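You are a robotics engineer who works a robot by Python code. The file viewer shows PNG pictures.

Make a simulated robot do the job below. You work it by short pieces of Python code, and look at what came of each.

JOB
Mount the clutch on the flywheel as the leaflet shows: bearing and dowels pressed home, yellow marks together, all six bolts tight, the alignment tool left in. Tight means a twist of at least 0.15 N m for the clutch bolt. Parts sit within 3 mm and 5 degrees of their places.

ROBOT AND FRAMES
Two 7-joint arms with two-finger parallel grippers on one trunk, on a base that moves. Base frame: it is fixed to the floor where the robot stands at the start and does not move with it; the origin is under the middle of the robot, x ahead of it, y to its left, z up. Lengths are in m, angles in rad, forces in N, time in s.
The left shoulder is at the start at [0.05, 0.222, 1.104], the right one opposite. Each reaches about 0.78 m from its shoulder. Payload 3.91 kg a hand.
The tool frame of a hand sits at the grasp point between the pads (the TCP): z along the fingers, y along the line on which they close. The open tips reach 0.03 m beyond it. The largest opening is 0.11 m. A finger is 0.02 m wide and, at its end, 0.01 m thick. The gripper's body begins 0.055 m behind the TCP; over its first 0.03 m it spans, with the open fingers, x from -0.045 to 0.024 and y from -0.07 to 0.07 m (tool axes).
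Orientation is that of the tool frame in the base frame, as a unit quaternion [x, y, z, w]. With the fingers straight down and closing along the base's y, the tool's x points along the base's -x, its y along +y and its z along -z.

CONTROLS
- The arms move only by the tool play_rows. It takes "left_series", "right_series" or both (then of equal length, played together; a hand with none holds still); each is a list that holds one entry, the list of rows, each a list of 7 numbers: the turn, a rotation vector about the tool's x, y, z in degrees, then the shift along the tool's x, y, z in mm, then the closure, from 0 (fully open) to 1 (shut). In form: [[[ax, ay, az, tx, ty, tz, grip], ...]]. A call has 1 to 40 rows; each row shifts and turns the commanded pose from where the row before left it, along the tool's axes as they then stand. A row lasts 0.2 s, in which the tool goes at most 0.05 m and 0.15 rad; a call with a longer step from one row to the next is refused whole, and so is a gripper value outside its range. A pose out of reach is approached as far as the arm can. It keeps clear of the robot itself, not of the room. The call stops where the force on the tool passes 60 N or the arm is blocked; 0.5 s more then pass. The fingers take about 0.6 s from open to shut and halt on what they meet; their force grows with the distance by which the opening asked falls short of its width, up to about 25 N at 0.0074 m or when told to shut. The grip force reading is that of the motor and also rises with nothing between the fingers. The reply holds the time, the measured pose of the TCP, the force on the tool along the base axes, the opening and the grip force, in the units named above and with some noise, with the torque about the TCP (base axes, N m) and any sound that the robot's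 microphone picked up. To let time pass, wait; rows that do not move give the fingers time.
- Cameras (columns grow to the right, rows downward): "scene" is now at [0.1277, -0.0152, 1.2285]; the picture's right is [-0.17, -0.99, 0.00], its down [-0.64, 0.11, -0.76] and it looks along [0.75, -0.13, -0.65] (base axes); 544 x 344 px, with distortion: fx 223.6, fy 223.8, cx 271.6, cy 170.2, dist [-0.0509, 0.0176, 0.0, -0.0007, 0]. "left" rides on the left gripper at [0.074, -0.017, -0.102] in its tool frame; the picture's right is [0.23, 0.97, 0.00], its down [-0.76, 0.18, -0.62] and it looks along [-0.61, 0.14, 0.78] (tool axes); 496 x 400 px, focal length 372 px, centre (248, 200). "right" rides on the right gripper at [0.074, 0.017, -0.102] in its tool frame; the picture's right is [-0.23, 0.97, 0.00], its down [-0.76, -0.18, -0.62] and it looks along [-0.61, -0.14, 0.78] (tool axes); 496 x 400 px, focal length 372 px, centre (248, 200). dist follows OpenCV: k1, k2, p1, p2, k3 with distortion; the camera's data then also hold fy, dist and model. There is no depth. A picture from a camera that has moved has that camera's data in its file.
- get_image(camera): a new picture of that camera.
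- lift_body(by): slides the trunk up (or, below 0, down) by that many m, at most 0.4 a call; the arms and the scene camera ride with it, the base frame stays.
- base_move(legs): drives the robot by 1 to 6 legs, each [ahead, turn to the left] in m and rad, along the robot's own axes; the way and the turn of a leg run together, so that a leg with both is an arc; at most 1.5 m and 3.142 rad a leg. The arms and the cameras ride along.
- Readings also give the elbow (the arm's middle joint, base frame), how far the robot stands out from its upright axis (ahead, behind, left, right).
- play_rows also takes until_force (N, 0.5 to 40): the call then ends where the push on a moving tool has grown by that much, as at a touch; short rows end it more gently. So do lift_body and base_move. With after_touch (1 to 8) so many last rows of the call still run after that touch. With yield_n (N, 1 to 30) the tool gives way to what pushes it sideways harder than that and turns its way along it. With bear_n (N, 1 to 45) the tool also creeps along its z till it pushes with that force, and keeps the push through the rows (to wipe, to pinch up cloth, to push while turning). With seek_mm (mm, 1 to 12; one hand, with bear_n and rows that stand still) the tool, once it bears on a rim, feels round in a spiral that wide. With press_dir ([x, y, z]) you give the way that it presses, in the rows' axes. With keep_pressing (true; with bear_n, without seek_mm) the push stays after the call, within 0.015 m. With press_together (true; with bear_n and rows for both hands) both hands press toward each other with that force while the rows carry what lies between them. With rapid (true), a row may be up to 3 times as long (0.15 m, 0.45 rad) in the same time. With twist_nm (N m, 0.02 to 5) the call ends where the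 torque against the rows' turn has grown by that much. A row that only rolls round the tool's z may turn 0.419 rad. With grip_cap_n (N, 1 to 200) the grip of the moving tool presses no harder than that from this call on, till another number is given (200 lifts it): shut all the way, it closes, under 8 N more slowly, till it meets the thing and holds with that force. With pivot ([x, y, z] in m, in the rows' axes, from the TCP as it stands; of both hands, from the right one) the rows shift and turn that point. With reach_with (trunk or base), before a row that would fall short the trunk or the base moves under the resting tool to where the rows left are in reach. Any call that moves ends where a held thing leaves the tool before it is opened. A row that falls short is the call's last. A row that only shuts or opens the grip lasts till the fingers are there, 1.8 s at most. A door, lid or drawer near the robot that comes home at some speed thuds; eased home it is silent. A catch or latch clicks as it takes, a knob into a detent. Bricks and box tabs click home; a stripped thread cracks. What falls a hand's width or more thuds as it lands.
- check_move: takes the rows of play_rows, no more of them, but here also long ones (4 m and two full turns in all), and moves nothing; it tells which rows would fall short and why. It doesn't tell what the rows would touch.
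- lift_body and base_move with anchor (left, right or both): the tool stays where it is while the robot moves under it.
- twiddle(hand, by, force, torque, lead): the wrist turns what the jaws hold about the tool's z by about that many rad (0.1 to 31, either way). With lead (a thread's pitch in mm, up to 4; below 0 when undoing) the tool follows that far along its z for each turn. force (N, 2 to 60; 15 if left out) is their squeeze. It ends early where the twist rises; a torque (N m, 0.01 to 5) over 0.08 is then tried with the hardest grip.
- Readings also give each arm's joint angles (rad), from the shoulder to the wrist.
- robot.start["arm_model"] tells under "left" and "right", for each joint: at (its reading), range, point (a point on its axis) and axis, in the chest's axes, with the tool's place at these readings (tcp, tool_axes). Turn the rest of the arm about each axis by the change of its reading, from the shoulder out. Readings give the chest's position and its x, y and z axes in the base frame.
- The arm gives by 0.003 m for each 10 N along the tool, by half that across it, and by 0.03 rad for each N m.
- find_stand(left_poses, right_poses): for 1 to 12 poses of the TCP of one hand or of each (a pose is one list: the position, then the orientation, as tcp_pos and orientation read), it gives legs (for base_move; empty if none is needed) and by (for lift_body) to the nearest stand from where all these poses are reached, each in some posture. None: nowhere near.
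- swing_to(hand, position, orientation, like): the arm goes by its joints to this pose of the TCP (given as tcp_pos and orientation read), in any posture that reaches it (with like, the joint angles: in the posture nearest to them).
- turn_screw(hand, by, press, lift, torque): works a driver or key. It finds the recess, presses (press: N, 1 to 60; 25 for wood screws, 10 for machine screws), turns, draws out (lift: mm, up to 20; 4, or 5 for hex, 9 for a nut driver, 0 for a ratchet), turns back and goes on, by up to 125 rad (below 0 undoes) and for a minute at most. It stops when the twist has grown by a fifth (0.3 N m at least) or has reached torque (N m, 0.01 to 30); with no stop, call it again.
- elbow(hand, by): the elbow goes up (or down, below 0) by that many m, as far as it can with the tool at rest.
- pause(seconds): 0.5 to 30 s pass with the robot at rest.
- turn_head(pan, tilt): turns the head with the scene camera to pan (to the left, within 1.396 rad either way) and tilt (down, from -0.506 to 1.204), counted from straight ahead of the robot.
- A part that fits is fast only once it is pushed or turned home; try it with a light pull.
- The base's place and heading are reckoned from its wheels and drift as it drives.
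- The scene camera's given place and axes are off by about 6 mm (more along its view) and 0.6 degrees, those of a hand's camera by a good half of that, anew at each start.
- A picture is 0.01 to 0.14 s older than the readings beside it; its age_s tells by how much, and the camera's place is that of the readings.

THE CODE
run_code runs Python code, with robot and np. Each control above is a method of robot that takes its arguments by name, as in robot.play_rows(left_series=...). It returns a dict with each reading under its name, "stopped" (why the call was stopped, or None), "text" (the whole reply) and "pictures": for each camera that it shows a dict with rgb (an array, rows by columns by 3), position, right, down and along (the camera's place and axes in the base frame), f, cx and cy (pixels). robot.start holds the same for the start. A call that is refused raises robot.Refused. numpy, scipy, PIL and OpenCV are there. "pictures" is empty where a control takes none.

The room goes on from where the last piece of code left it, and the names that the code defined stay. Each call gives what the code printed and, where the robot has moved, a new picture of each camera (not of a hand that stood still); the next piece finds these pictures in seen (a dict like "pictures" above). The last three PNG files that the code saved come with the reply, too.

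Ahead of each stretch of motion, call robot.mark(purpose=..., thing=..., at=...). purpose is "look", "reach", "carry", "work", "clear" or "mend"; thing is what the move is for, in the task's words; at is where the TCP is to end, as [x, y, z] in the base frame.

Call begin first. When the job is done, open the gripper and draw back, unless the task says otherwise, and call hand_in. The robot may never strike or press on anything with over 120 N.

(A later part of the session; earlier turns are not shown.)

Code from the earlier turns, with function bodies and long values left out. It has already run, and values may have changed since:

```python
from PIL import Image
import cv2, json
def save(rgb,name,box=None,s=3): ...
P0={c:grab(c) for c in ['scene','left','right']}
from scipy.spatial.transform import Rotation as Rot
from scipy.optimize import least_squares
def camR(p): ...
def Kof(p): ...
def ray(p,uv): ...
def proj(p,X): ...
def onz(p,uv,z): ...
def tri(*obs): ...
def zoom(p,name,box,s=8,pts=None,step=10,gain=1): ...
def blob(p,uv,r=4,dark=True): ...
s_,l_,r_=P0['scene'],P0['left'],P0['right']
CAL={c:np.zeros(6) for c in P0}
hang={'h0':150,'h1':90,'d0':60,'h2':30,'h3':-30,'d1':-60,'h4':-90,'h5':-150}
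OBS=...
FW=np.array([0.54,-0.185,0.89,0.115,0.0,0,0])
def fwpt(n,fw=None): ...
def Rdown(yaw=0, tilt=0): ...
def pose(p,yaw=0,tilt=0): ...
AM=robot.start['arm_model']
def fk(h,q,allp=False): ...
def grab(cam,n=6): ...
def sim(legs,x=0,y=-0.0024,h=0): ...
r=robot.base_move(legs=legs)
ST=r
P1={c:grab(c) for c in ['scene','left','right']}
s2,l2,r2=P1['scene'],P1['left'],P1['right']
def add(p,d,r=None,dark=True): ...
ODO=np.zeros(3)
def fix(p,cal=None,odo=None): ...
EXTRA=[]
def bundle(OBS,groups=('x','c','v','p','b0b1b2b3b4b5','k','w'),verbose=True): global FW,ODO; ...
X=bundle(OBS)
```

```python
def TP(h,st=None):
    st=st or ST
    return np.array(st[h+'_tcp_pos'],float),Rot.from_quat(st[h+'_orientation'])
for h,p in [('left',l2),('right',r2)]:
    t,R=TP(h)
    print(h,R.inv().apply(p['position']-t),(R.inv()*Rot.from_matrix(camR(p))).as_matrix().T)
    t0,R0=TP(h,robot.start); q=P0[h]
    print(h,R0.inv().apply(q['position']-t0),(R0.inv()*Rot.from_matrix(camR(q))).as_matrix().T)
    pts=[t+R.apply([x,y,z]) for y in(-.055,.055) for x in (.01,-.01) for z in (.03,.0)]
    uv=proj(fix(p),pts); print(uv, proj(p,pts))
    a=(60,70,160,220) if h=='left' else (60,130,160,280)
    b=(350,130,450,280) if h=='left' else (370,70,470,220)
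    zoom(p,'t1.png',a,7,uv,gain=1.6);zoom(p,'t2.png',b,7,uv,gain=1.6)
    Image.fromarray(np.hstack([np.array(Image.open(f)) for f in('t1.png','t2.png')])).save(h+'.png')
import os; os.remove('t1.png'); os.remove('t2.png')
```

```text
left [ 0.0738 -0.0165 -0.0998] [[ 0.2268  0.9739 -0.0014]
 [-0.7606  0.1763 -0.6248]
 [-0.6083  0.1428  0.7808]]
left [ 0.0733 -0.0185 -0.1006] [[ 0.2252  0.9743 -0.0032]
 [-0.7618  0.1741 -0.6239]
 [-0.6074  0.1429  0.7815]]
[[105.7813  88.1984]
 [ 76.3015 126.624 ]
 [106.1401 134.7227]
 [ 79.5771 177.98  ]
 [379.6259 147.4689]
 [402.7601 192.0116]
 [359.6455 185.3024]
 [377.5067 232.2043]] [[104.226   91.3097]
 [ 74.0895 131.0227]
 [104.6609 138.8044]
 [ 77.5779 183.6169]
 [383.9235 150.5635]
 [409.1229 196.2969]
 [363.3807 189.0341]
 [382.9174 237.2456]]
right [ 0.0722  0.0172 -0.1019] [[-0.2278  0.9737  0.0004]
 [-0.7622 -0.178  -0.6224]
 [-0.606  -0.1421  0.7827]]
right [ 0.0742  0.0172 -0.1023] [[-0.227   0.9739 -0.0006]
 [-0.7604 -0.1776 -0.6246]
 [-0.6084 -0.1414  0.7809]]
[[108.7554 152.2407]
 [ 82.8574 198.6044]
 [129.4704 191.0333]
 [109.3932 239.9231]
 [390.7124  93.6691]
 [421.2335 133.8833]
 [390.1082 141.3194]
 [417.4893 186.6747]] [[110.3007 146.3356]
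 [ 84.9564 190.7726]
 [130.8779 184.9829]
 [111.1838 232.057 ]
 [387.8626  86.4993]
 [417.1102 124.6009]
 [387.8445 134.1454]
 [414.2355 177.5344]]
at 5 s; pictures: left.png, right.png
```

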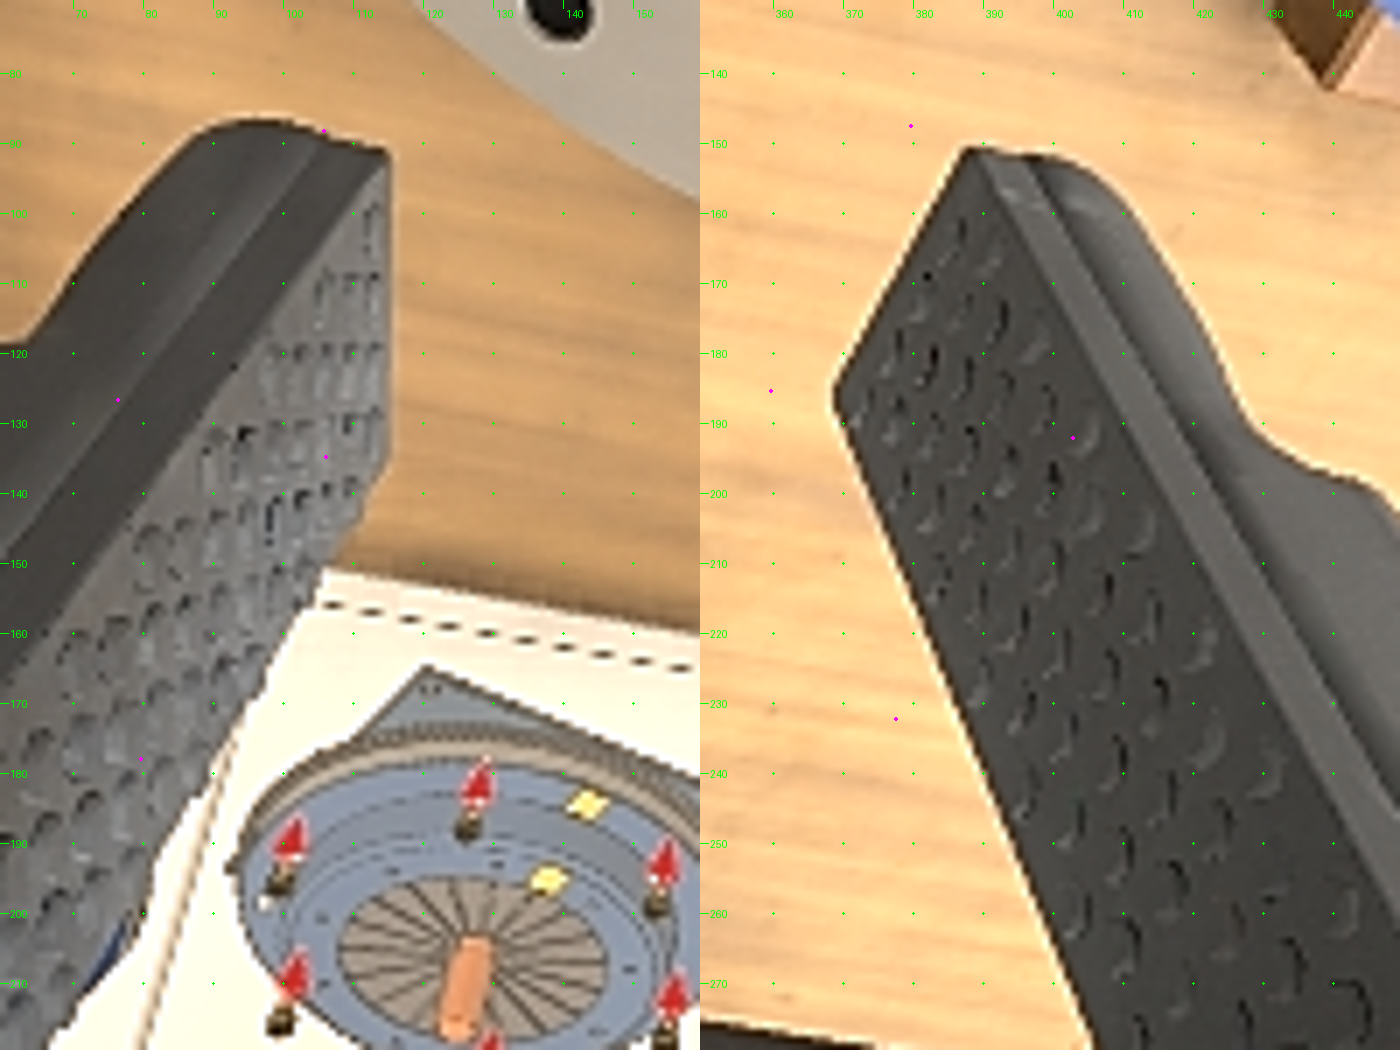

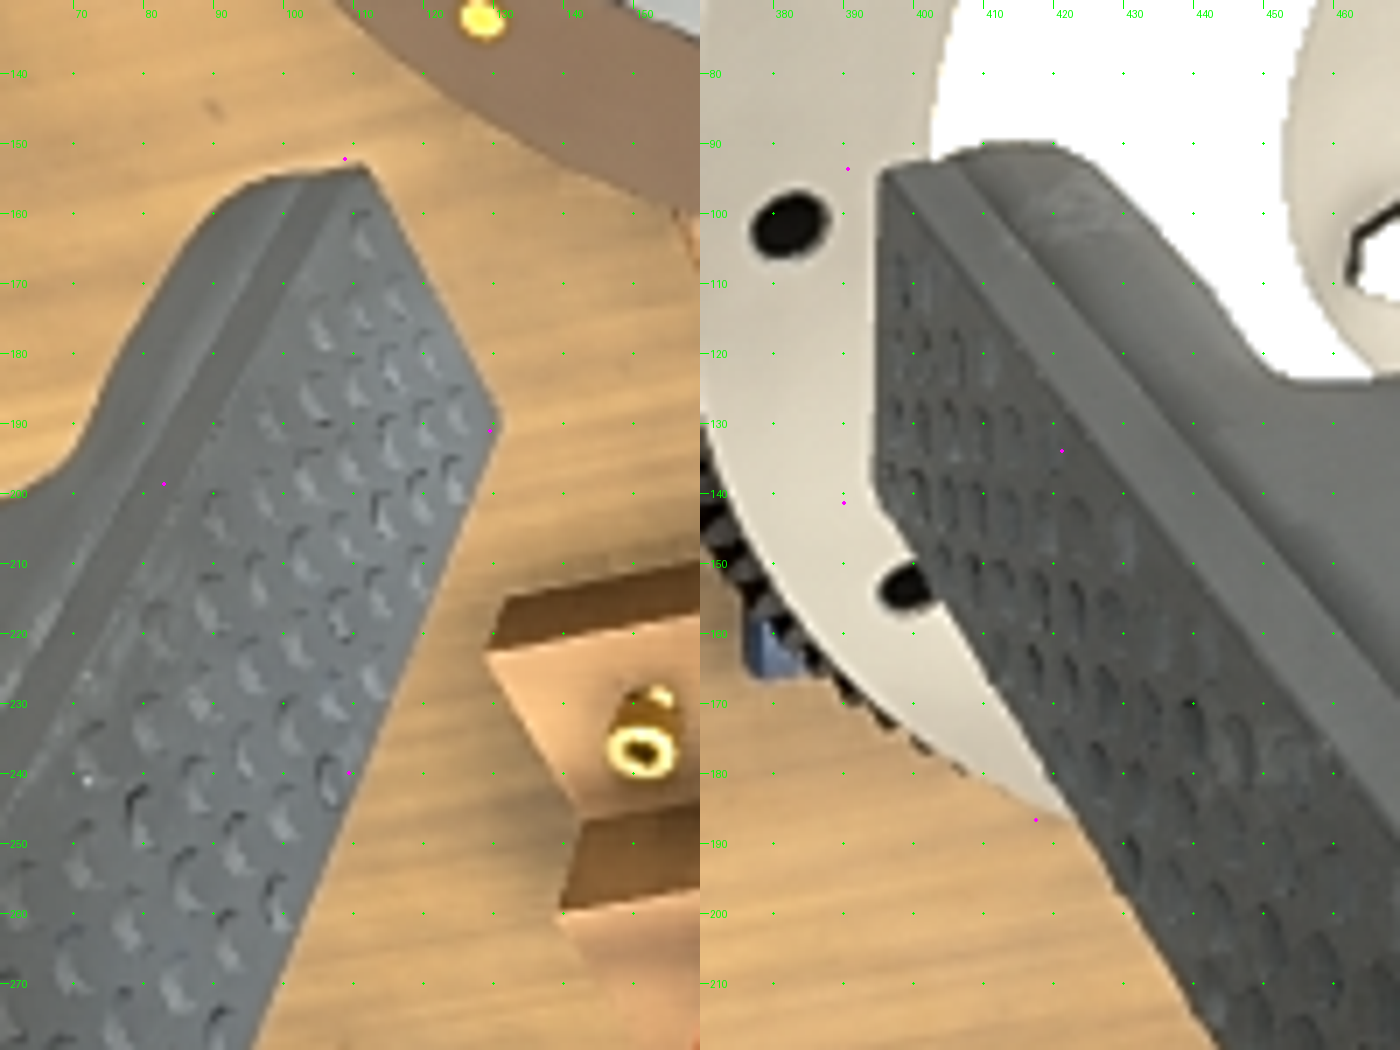

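```python
for c in ['left','right','scene']:
    for i in range(4):
        p=robot.get_image(camera=c)['pictures'][c]; print(c,p['position'],p['along'],p['right'])
    print('start',robot.start['pictures'][c]['position'],P0[c]['position'], 'ST', ST['pictures'].get(c,{}).get('position'))
def fkw(h,st=None):
    st=st or ST
    t,R=fk(h,st[h+'_joint angles']); C=np.array(st['chest axes']).T
    return np.array(st['chest position'])+C@t, Rot.from_matrix(C@R)
for h in AM:
    for st in (robot.start,ST): print(h,fkw(h,st)[0],TP(h,st)[0],st[h+'_orientation'],fkw(h,st)[1].as_quat())
print(robot.check_move(left_series=[[[0,0,0,0,0,0,0]]]))
```

```text
left [ 0.4976 -0.1651  1.2359] [ 0.6221  0.0337 -0.7822] [-0.0545  0.9985 -0.0003]
left [ 0.4976 -0.1651  1.2359] [ 0.6221  0.0337 -0.7822] [-0.0545  0.9985 -0.0003]
left [ 0.4976 -0.1651  1.2359] [ 0.6221  0.0337 -0.7822] [-0.0545  0.9985 -0.0003]
left [ 0.4976 -0.1651  1.2359] [ 0.6221  0.0337 -0.7822] [-0.0545  0.9985 -0.0003]
start [ 0.3292 -0.0423  1.2352] [ 0.3292 -0.0423  1.2352] ST None
right [ 0.3499 -0.3647  1.1922] [ 0.5733 -0.2463 -0.7815] [0.395  0.9187 0.0002]
right [ 0.3499 -0.3647  1.1922] [ 0.5733 -0.2463 -0.7815] [0.395  0.9187 0.0002]
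right [ 0.3499 -0.3647  1.1922] [ 0.5733 -0.2463 -0.7815] [0.395  0.9187 0.0002]
right [ 0.3499 -0.3647  1.1922] [ 0.5733 -0.2463 -0.7815] [0.395  0.9187 0.0002]
start [ 0.2156 -0.2636  1.1926] [ 0.2156 -0.2636  1.1926] ST None
scene [ 0.2825 -0.0974  1.1981] [ 0.4287 -0.1545 -0.8902] [-0.3391 -0.9408 -0.0001]
scene [ 0.2825 -0.0974  1.1981] [ 0.4287 -0.1545 -0.8902] [-0.3391 -0.9408 -0.0001]
scene [ 0.2825 -0.0974  1.1981] [ 0.4287 -0.1545 -0.8902] [-0.3391 -0.9408 -0.0001]
scene [ 0.2825 -0.0974  1.1981] [ 0.4287 -0.1545 -0.8902] [-0.3391 -0.9408 -0.0001]
start [ 0.1277 -0.0152  1.2285] [ 0.1277 -0.0152  1.2285] ST None
left [ 0.4029 -0.0245  1.1366] [ 0.4025 -0.0239  1.1346] [-0.001, 1.0, -0.001, 0.0] [-0.0011  1.     -0.0002  0.0011]
left [ 0.5731 -0.1624  1.1354] [ 0.5729 -0.1618  1.1359] [0.087, 0.996, -0.001, -0.001] [ 0.0859  0.9963 -0.0002  0.0002]
right [ 0.2897 -0.2806  1.091 ] [ 0.2898 -0.2809  1.0903] [0.001, 1.0, 0.0, 0.0] [0.0007 1.     0.0005 0.0006]
right [ 0.4172 -0.3949  1.0905] [ 0.4182 -0.3943  1.0904] [0.088, 0.996, 0.0, 0.001] [0.0876 0.9962 0.0004 0.0008]
{'stopped': None, 'text': 'every row is in reach', 'every row is in reach': '', 'pictures': {}}
at 5 s; pictures: scene
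```

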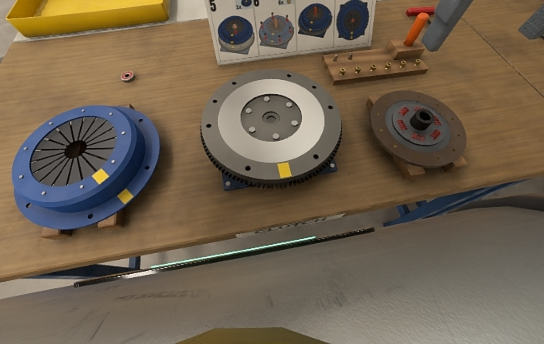

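```python
MOUNT={}
for h,sg in (('left',-1),('right',1)):
    M=np.array([[-sg*0.227,0.9739,0],[-0.761,-sg*0.1774,-0.6239],[-0.6076,-sg*0.1416,0.7815]]).T
    U,_,Vt=np.linalg.svd(M); MOUNT[h]=(np.array([0.0737,sg*0.0172,-0.1017]),Rot.from_matrix(U@Vt))
def fuse(p,st=None):
    h=p['cam']
    if h=='scene' or 'tool' in p: return p
    mt,mR=MOUNT[h]; Rc=Rot.from_matrix(camR(p))*mR.inv()
    t1,R1=TP(h,st); t2,R2=fkw(h,st)
    R=Rot.concatenate([Rc,R1,R2]).mean(); tc=p['position']-R.apply(mt)
    t=0.3*tc+0.35*t1+0.35*t2
    p['raw']=(tc,t1,t2); p['tool']=(t,R); p['position']=t+R.apply(mt); p['right'],p['down'],p['along']=(R*mR).as_matrix().T
    return p
for h in AM: fuse(P0[h],robot.start); fuse(P1[h],ST)
def toolcam(h):
    mt,mR=MOUNT[h]; a=mR.as_matrix().T
    return dict(cam=h,position=mt,right=a[0],down=a[1],along=a[2],f=371.5,cx=248.,cy=200.)
FING={'left':[(115.2,91.0),(115.3,135.5),(387.3,150.0),(367.8,186.3)],'right':[(111.8,152.6),(131.8,190.0),(394.8,93.8),(394.0,140.0)]}
def fing_res(cal,fw,X):
    pts=[[x,y,0.03] for y in(-.055,.055) for x in (.0097,-.0097)]
    return [(proj(fix(toolcam(h),cal),pts)-FING[h])/0.8 for h in FING]
EXTRA[:]=[fing_res]
def bundle(OBS,groups=('x','c','v','p','b0b1b2b3b4b5','k','w'),verbose=True):
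    global FW,ODO
    names=sorted({n for _,n,_ in OBS if n not in hang})
    X0=[tri(*[(fix(p),uv) for p,m,uv in OBS if m==n])[0] for n in names]
    cams=list(CAL); pics=list({id(p):p for p,_,_ in OBS}.values())
    by=[([n for q,n,_ in OBS if q is p],np.array([uv for q,n,uv in OBS if q is p])) for p in pics]
    N=len(pics)
    x0=np.r_[np.concatenate([CAL[c] for c in cams]),FW,ODO,np.zeros(6*N),np.ravel(X0)]
    def res(x):
        cal={c:x[6*i:6*i+6] for i,c in enumerate(cams)}; fw=x[18:25]; odo=x[25:28]; J=x[28:28+6*N].reshape(-1,6); X=dict(zip(names,x[28+6*N:].reshape(-1,3)))
        X.update({n:fwpt(n,fw) for n in hang}); o=[]
        for p,(ns,uv),j in zip(pics,by,J):
            o+=list(((proj(fix(p,{p['cam']:cal[p['cam']]+j},odo),[X[n] for n in ns])-uv)/0.25).ravel())
        for c in cams:
            k=1 if c=='scene' else .55
            o+=list(cal[c][:3]/(k*np.array([.004,.004,.007])))+list(cal[c][3:]/(k*np.radians(.5)))
        o+=list(odo/[.003,.003,.005])+list((J/[.0005,.0005,.0005,.001,.001,.001]).ravel())
        for g in groups:
            z=np.array([X[n][2] for n in names if (n.startswith(g) if len(g)==1 else n in g)]); o+=list((z-z.mean())/.0003)
        for f in EXTRA: o+=list(np.ravel(f(cal,fw,X)))
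        return np.array(o)
    s=least_squares(res,x0,x_scale=0.001,max_nfev=8); x=s.x
    for i,c in enumerate(cams): CAL[c]=x[6*i:6*i+6]
    FW=x[18:25]; ODO=x[25:28]; sd=np.sqrt(np.diag(np.linalg.inv(s.jac.T@s.jac)))
    for p,j in zip(pics,x[28:28+6*N].reshape(-1,6)): p['jit']=j
    if verbose:
        print('cost',s.cost*2,len(s.fun),'FW',FW,sd[18:25],'odo',ODO); print(CAL); print('sd',sd[:18])
        k=0
        for i,(p,(ns,uv)) in enumerate(zip(pics,by)):
            for n in ns:
                e=s.fun[k:k+2]*.25;k+=2
                if np.linalg.norm(e)>.7: print('res',i,p['cam'],n,e)
    X=dict(zip(names,x[28+6*N:].reshape(-1,3))); X.update({n:fwpt(n) for n in hang}); return X
def fixj(p): return fix(p,{p['cam']:CAL[p['cam']]+p.get('jit',0)})
X=bundle(OBS)
print(np.array(fing_res(CAL,FW,X))*.8)
for k in ['b0','b5','bear','w0','w1','hub','k0','leaf','pl','pr','c0','v1','x0']: print(k,X[k])
print(np.linalg.norm(X['b0']-X['b5']),np.linalg.norm(X['pl']-X['pr']))
```

```text
cost 69.40666224681091 360 FW [ 0.5404 -0.1944  0.8768  0.1168 -0.1624 -0.0011  0.0004] [0.0007 0.0006 0.0013 0.0004 0.0018 0.0021 0.0022] odo [-0.0027  0.0003 -0.004 ]
{'scene': array([ 0.0041,  0.002 , -0.0086, -0.0056,  0.0024,  0.008 ]), 'left': array([-0.001 , -0.0002, -0.002 , -0.0036, -0.0052, -0.0039]), 'right': array([-0.0022, -0.0018,  0.0031,  0.0003,  0.0065, -0.0028])}
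sd [0.0009 0.001  0.0007 0.0018 0.0016 0.0016 0.0004 0.0004 0.0004 0.0022 0.002  0.0016 0.0005 0.0004 0.0004 0.0023 0.0026 0.0017]
[[[ 0.2375 -0.0971]
  [-0.2735  0.313 ]
  [ 0.1144 -0.3274]
  [-0.2504 -0.0223]]

 [[ 0.0269 -0.1469]
  [-0.0144  0.1975]
  [ 0.0376 -0.0411]
  [-0.1416  0.1294]]]
b0 [ 0.6409 -0.4134  0.8448]
b5 [ 0.6087 -0.6103  0.8447]
bear [0.8328 0.0823 0.8258]
w0 [ 0.6902 -0.4216  0.848 ]
w1 [ 0.6839 -0.4611  0.8479]
hub [ 0.4389 -0.4712  0.879 ]
k0 [ 0.6252 -0.3855  0.8332]
leaf [ 0.7935 -0.1405  0.8196]
pl [ 0.4577 -0.0798  0.8292]
pr [ 0.4251 -0.2769  0.8291]
c0 [0.645  0.0507 0.8513]
v1 [0.5328 0.0861 0.8898]
x0 [ 0.5859 -0.2016  0.8759]
0.19953915373492379 0.19980412015149454
at 5 s; pictures: none, as the robot has not moved
```

```python
from scipy.spatial.transform import Slerp
from scipy.ndimage import gaussian_filter1d
def meas(h,st=None):
    t1,R1=TP(h,st); t2,R2=fkw(h,st); return (t1+t2)/2, Rot.concatenate([R1,R2]).mean()
CMD={h:P1[h]['tool'] for h in AM}; GR={h:0. for h in AM}
def G(w): return float(np.clip(1-w/0.11,0,1))
def plan(h,wps,speed=0.2,wsp=0.65,n=None,rnd=0.012):
    # wps: list of (pos,R or None,closure or None)
    P=[CMD[h][0]];Rs=[CMD[h][1]];g=[GR[h]]
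    for p,R,c in wps:
        P.append(P[-1] if p is None else np.array(p,float));Rs.append(Rs[-1] if R is None else R);g.append(g[-1] if c is None else c)
    P=np.array(P)
    dur=[max(np.linalg.norm(P[i+1]-P[i])/speed,(Rs[i].inv()*Rs[i+1]).magnitude()/wsp,1e-3) for i in range(len(P)-1)]
    T=np.r_[0,np.cumsum(dur)]; tt=np.linspace(0,T[-1],600); tt[-1]=T[-1]
    D=np.array([np.interp(tt,T,P[:,k]) for k in range(3)]).T
    if len(P)>2 and rnd:
        sg=min(rnd/speed/(tt[1]-tt[0]),100); E=np.r_[2*D[0]-D[:0:-1],D,2*D[-1]-D[-2::-1]]
        D=gaussian_filter1d(E,sg,axis=0)[599:1199]
    if n is None: n=int(np.ceil(T[-1]/0.2+(1.3 if T[-1]>0.3 else 0)))
    w=np.ones(n)
    if n>=3: w[0]=w[-1]=.45
    if n>=6: w[-2]=.8
    s=np.minimum(np.cumsum(w)/w.sum()*T[-1],T[-1]); sl=Slerp(T,Rot.concatenate(Rs))
    return [(np.array([np.interp(x,tt,D[:,k]) for k in range(3)]),sl(x),float(np.interp(x,T,g))) for x in s]
def rows_of(h,path):
    t,R=CMD[h];rows=[]
    for p,Q,g in path:
        rows.append([float(v) for v in np.r_[np.degrees((R.inv()*Q).as_rotvec()),R.inv().apply(p-t)*1000,g]]);t,R=p,Q
    return rows
def yawof(R):
    y=R.apply([0,1,0]); return np.arctan2(-y[0],y[1])
KNOWN=set(robot.start)
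def report(r,hs):
    ex=[l for l in r['text'].split('\n') if l.split(':')[0] not in KNOWN]
    print('t',r['clock'],'stopped:',r['stopped'],ex,'chest z',r['chest position'][2])
    for h in hs:
        t,R=meas(h,r)
        print(' ',h,'pos',t,'cmd',CMD[h][0],'yaw %.3f'%yawof(R),'z',R.apply([0,0,1]),'\n    F',r[h+'_ft_force'],'T',r[h+'_torque'],'w',r[h+'_gripper_width'],'gf',r[h+'_grasp_force'],'q',r[h+'_joint angles'],'fk-tcp',fkw(h,r)[0]-TP(h,r)[0])
def after(r,hs,sync=True):
    global ST
    ST=r
    if sync:
        for h in hs: CMD[h]=meas(h,r)
    report(r,hs); return r
def play(paths,check=True,dry=False,**kw):
    a={h+'_series':[rows_of(h,p)] for h,p in paths.items()}
    if check:
        c=robot.check_move(**a)['text']
        if dry or not c.startswith('every row is in reach'):
            print('CHECK',len(list(paths.values())[0]),c)
            if dry: return
            raise RuntimeError('reach')
    r=robot.play_rows(**a,**kw)
    for h,p in paths.items():
        CMD[h]=(p[-1][0],p[-1][1]); GR[h]=p[-1][2]
    return after(r,list(paths),sync=bool(r['stopped']) or any(k in kw for k in('bear_n','yield_n')))
def go(h,wps,speed=0.2,wsp=0.65,n=None,rnd=0.012,**kw): return play({h:plan(h,wps,speed,wsp,n,rnd)},**kw)
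def hold(h,n=1,g=None): return [(CMD[h][0],CMD[h][1],GR[h] if g is None else g)]*n
def mark(purpose,thing,at): robot.mark(purpose=purpose,thing=thing,at=[round(float(v),4) for v in at])
def look(h,n=6): return fuse(grab(h,n))
HD=-0.174
tgt=np.array([0.8328,0.0823,0.905])
go('left',[([0.80,0.07,1.0],Rdown(HD),G(.06)),(tgt,None,None),(tgt-[0,0,.055],None,None)],dry=True)
mark('reach','bearing',tgt)
r=go('left',[([0.80,0.07,1.0],Rdown(HD),G(.06)),(tgt,None,None)])
```

```text
CHECK 14 every row is in reach
t 8.1 stopped: None ["left joints allow a turn about the tool's z of: [0.0, -5.934]"] chest z 1.1041
  left pos [0.8327 0.0827 0.9058] cmd [0.8328 0.0823 0.905 ] yaw -0.177 z [-0.0001  0.0048 -1.    ] 
    F [0.2, -0.3, 0.1] T [-0.02, 0.01, 0.02] w 0.06 gf 0.1 q [1.592, 0.386, -1.684, 0.651, -1.478, 1.525, -2.882] fk-tcp [-0.0001 -0.0008  0.0003]
at 8 s; pictures: scene, left
```

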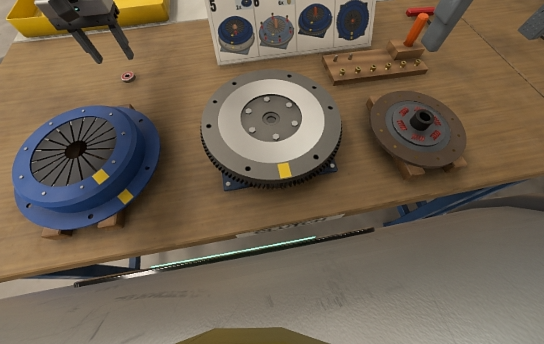

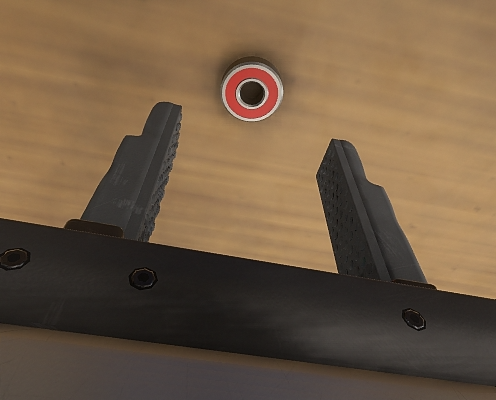

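```python
l3=look('left'); s3=grab('scene')
def circ(c,r,n=36,a0=0,a1=2*np.pi):
    a=np.linspace(a0,a1,n,endpoint=False); return np.array(c)+np.c_[r*np.cos(a),r*np.sin(a),0*a]
B,e=tri((fix(l3),(251.6,92.8)),(fixj(s2),(126.6,74.9)),(fixj(s_),(207.2,129.7))); print(B,e)
B=onz(fix(l3),(251.6,92.8),B[2]); print(B)
zoom(l3,'a.png',(205,45,300,135),10,proj(fix(l3),np.r_[circ(B,.016),circ(B,.006),circ(B-[0,0,.01],.016)]))
c=np.array([FW[0],FW[1],FW[2]])
pts=np.r_[circ(c,.056),circ(c-[0,0,.004],.056,18,-1.5,1),circ(c-[0,0,.004],.0165),circ(c-[0,0,.008],.0165,9,-1.5,1),circ(c-[0,0,.008],.009,18)]
zoom(r_,'b.png',(315,190,430,270),10,proj(fixj(r_),pts))
zoom(s2,'c.png',(235,88,305,148),14,proj(fixj(s2),pts))
```

```text
[0.8319 0.0823 0.8262] [0.5, 0.3, 0.3]
[0.8318 0.0828 0.8262]
at 8 s; pictures: a.png, b.png, c.png
```

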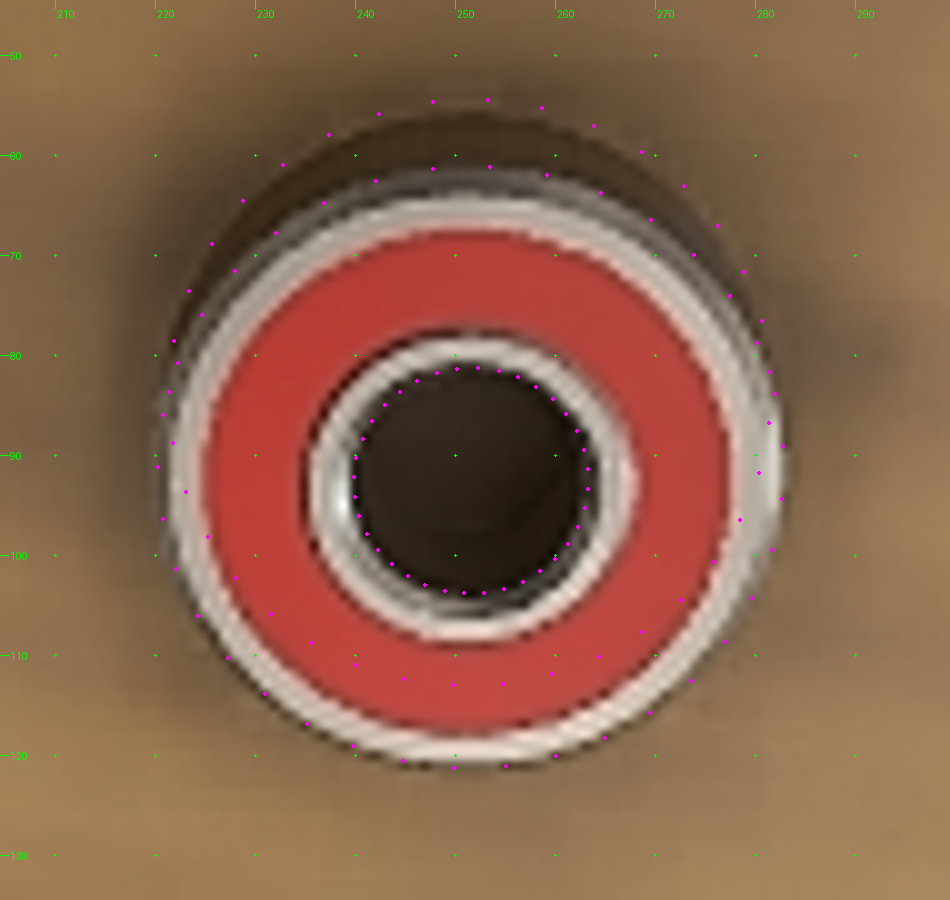

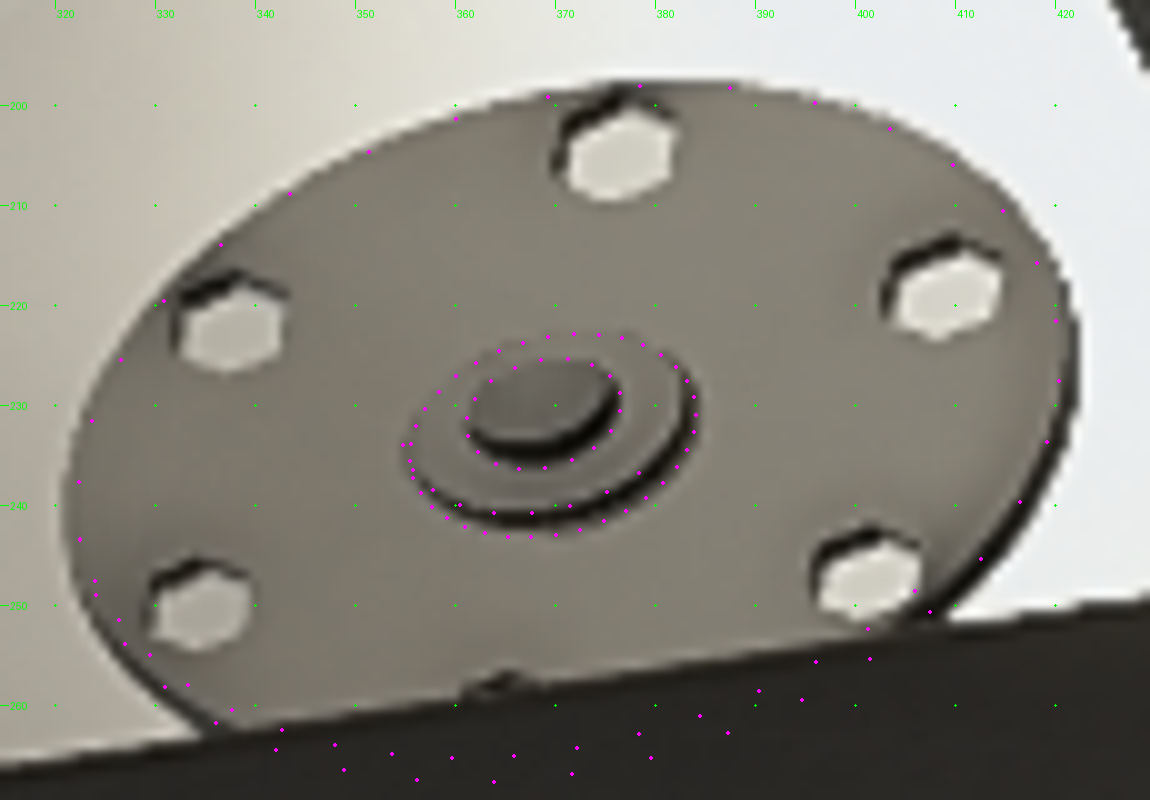

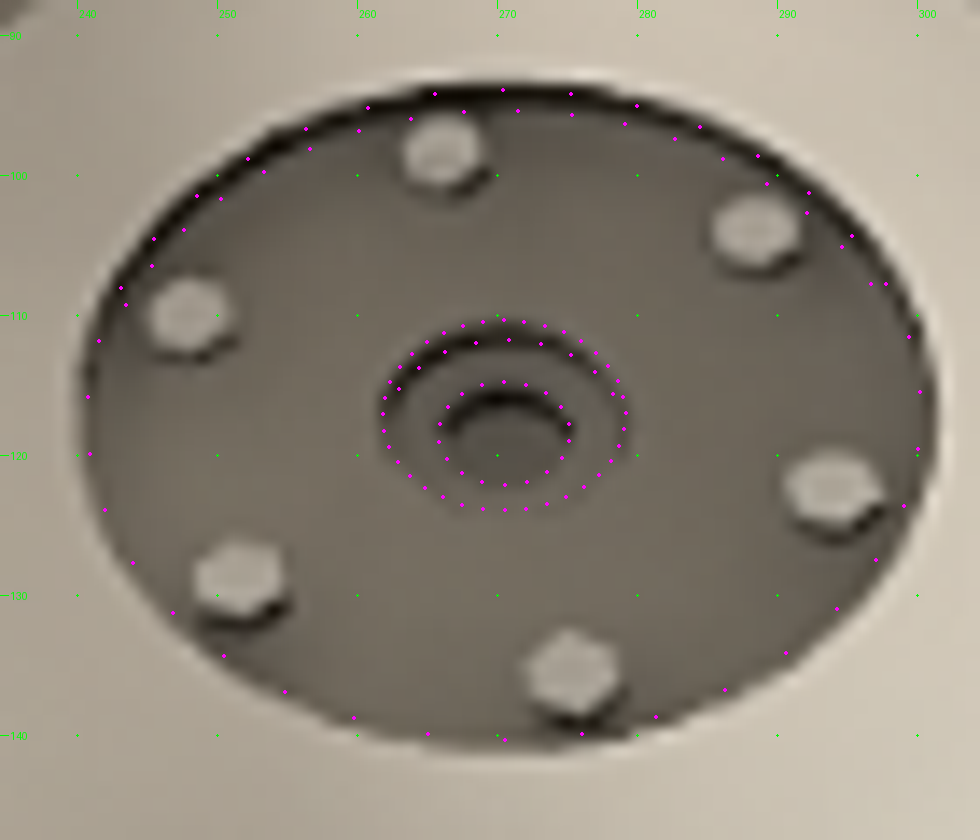

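```python
tgt=np.array([0.8318,0.0826,0.8508])
mark('reach','bearing',tgt)
p=plan('left',[(tgt,None,G(.046))],speed=.08)
p+= [(p[-1][0],p[-1][1],G(.022))]+[(p[-1][0],p[-1][1],G(.022))]
r=play({'left':p})
l4=look('left')
zoom(l4,'a.png',(180,90,320,220),8,proj(fix(l4),np.r_[circ(B,.016),circ(B,.006)]))
```

```text
t 10.1 stopped: None ['left_mean force: [-0.14, 0.16, -0.2]', 'right_mean force: [-0.05, 0.17, -0.54]', "left joints allow a turn about the tool's z of: [0.0, -5.934]"] chest z 1.1041
  left pos [0.8316 0.0822 0.8514] cmd [0.8318 0.0826 0.8508] yaw -0.177 z [ 0.0066  0.0022 -1.    ] 
    F [0.3, -0.3, 0.9] T [0.01, -0.02, 0.03] w 0.0307 gf 21.5 q [1.497, 0.38, -1.691, 0.641, -1.497, 1.422, -2.885] fk-tcp [-0.0002 -0.0008 -0.0002]
at 10 s; pictures: scene, left, a.png
```

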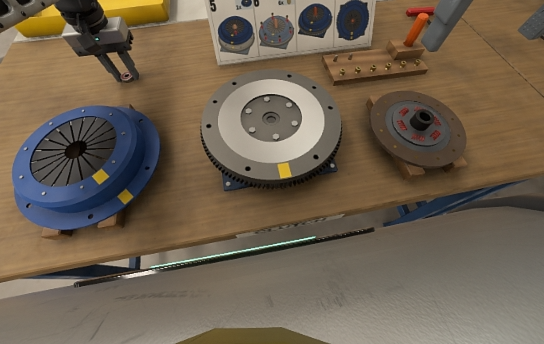

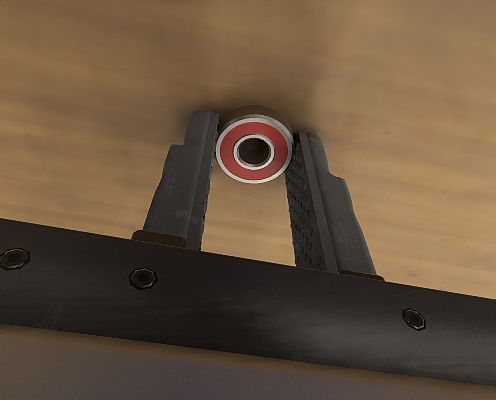

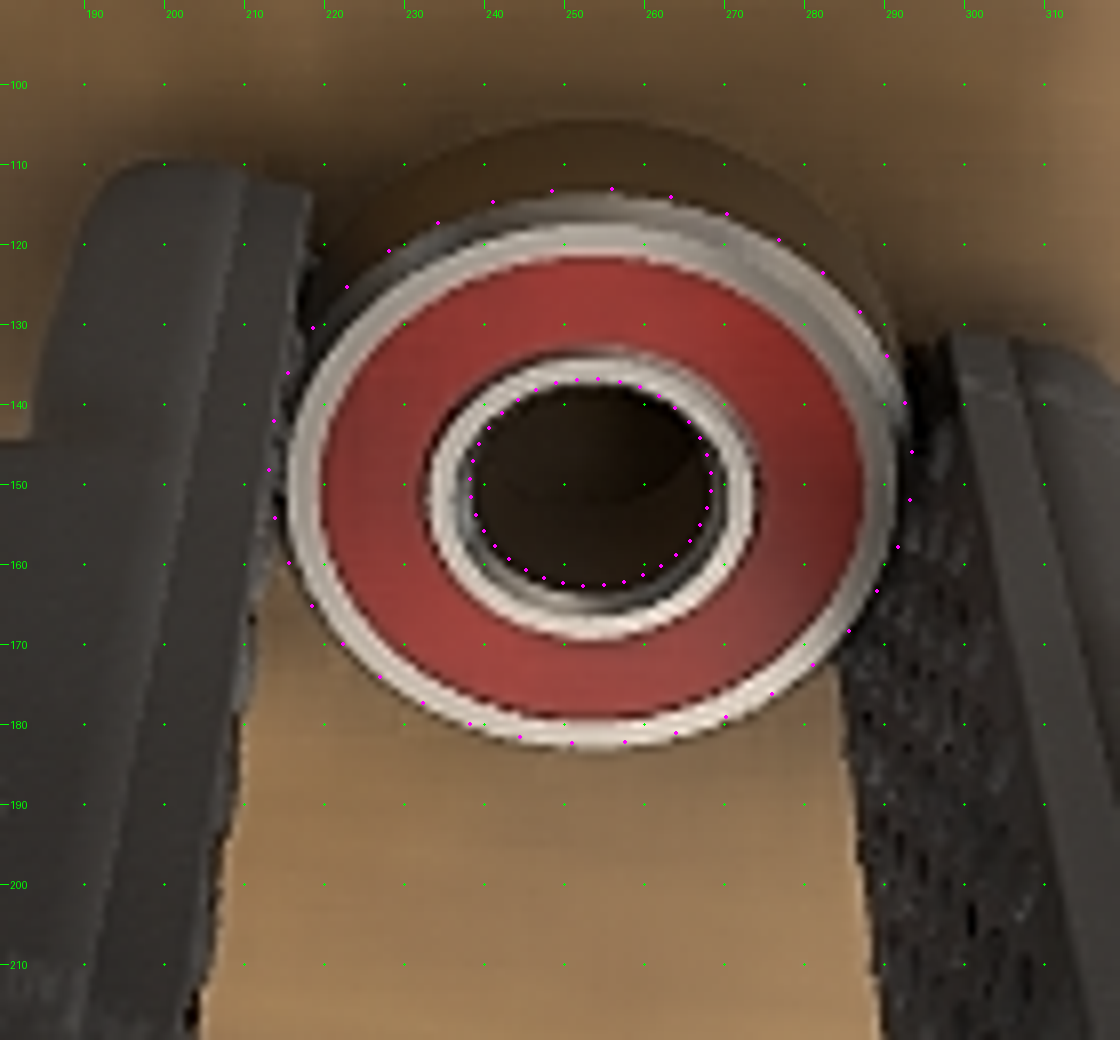

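```python
tgt=np.array([FW[0],FW[1],0.94])
mark('carry','bearing',tgt)
r=go('left',[([0.825,0.078,0.93],None,None),([0.62,-0.12,0.965],None,None),(tgt+[0,0,.012],None,None),(tgt,None,None)],speed=.18)
l5=look('left'); s5=grab('scene')
zoom(l5,'a.png',(100,0,400,220),4,proj(fix(l5),np.r_[pts,[X[k] for k in X if k[0]=='x']]))
```

```text
t 13.4 stopped: stopped in row 15 (left hand): the held thing left the tool; the commanded pose is now the measured one ["left joints allow a turn about the tool's z of: [1.396, -5.236]", 'stopped in row 15 (left hand): the held thing left the tool; the commanded pose is now the measured one'] chest z 1.1041
  left pos [ 0.5412 -0.1928  0.9413] cmd [ 0.5412 -0.1928  0.9413] yaw -0.175 z [ 0.0016  0.003  -1.    ] 
    F [0.1, 0.0, -1.0] T [0.0, 0.01, 0.02] w 0.0201 gf 0.1 q [1.745, 0.073, -1.665, 1.618, -1.401, 1.487, -1.614] fk-tcp [-0.0018 -0.0018  0.0012]
at 13 s; pictures: scene, left, a.png
```

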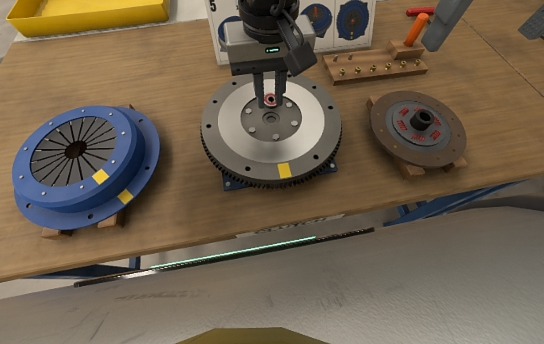

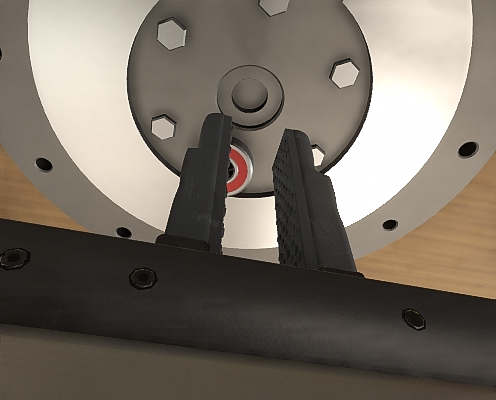

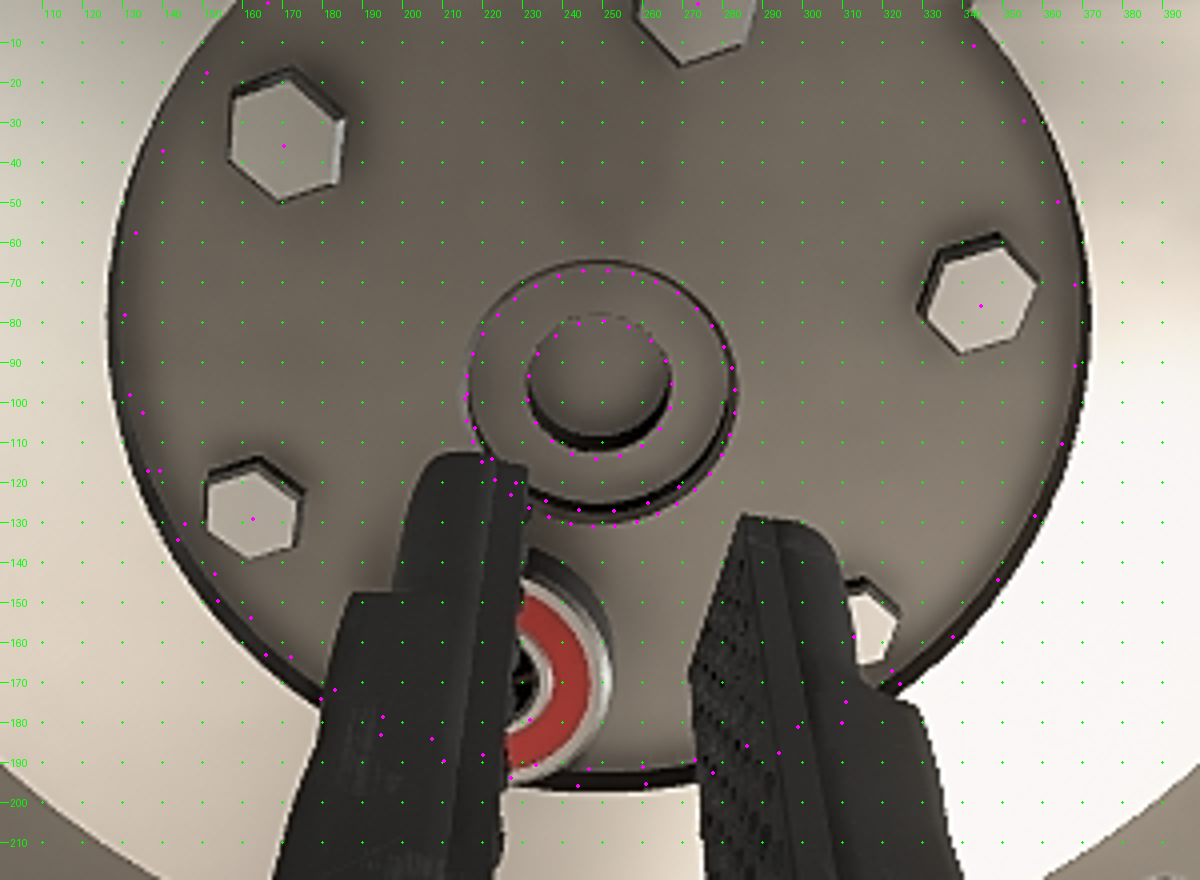

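```python
GR['left']=G(.0201)
zoom(l5,'a.png',(190,120,280,210),10)
zoom(s5,'b.png',(245,80,295,130),18)
```

```text
at 13 s; pictures: a.png, b.png
```

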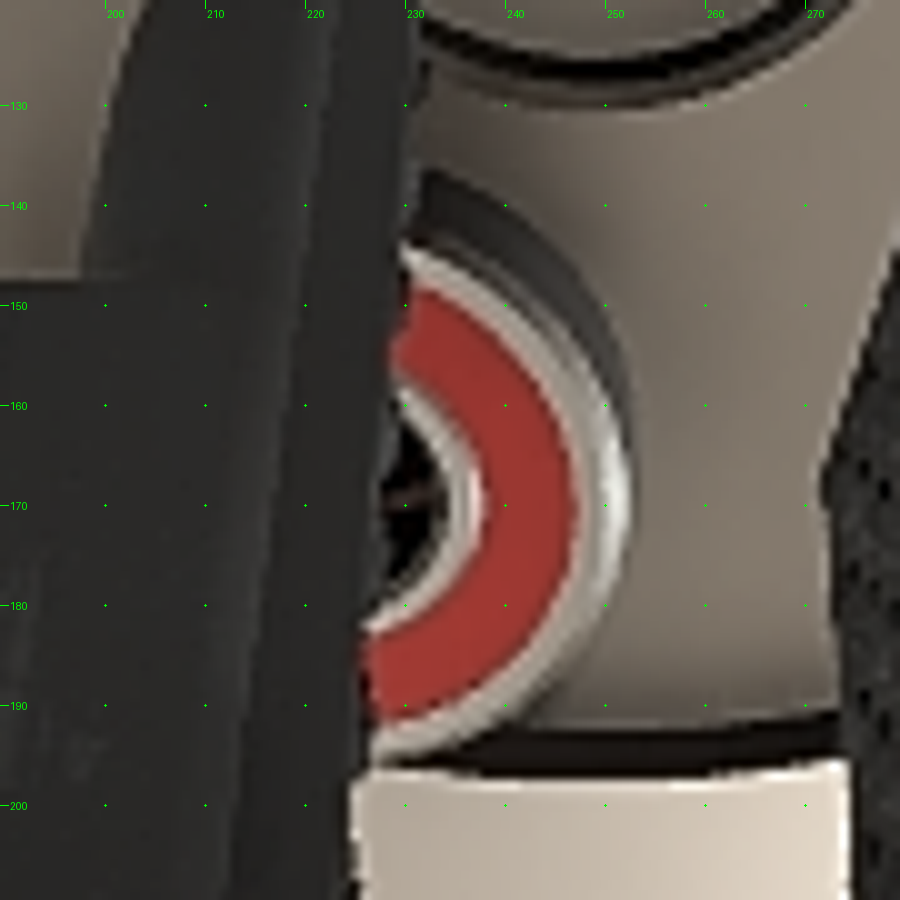

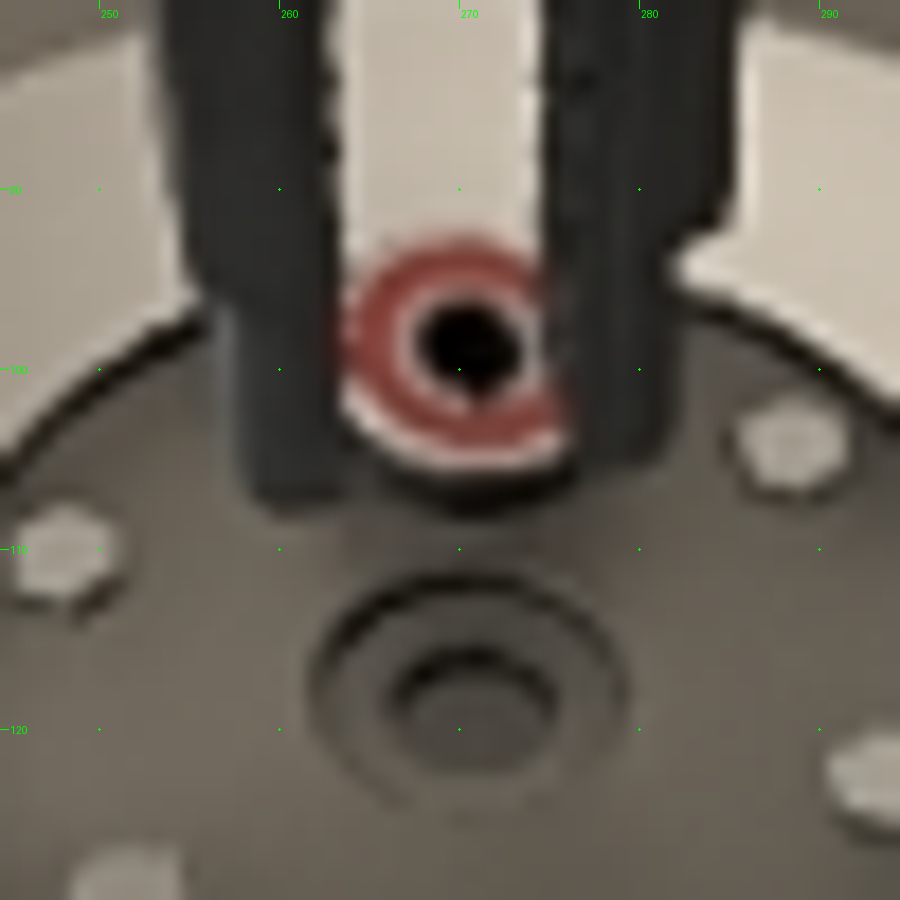

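```python
B,e=tri((fix(l5),(223.5,169)),(fixj(s2),(270.5,98.6))); print(B,e)
tgt=np.array([B[0],B[1],0.932])
mark('mend','bearing',tgt)
r=go('left',[(tgt,Rdown(-0.32),G(.046))],speed=.08)
l6=look('left')
zoom(l6,'a.png',(195,65,315,175),9,proj(fix(l6),np.r_[circ(B,.016),circ(B,.006)]))
```

```text
[ 0.5715 -0.2059  0.887 ] [0.0, 0.0]
t 14.6 stopped: None ["left joints allow a turn about the tool's z of: [1.047, -5.236]"] chest z 1.1041
  left pos [ 0.5712 -0.2069  0.9326] cmd [ 0.5715 -0.2059  0.932 ] yaw -0.317 z [-0.0018  0.0051 -1.    ] 
    F [-0.4, -0.5, 0.8] T [0.0, -0.03, -0.03] w 0.046 gf 0.1 q [1.71, 0.031, -1.674, 1.464, -1.421, 1.494, -1.864] fk-tcp [-0.0008  0.001   0.0001]
at 15 s; pictures: scene, left, a.png
```

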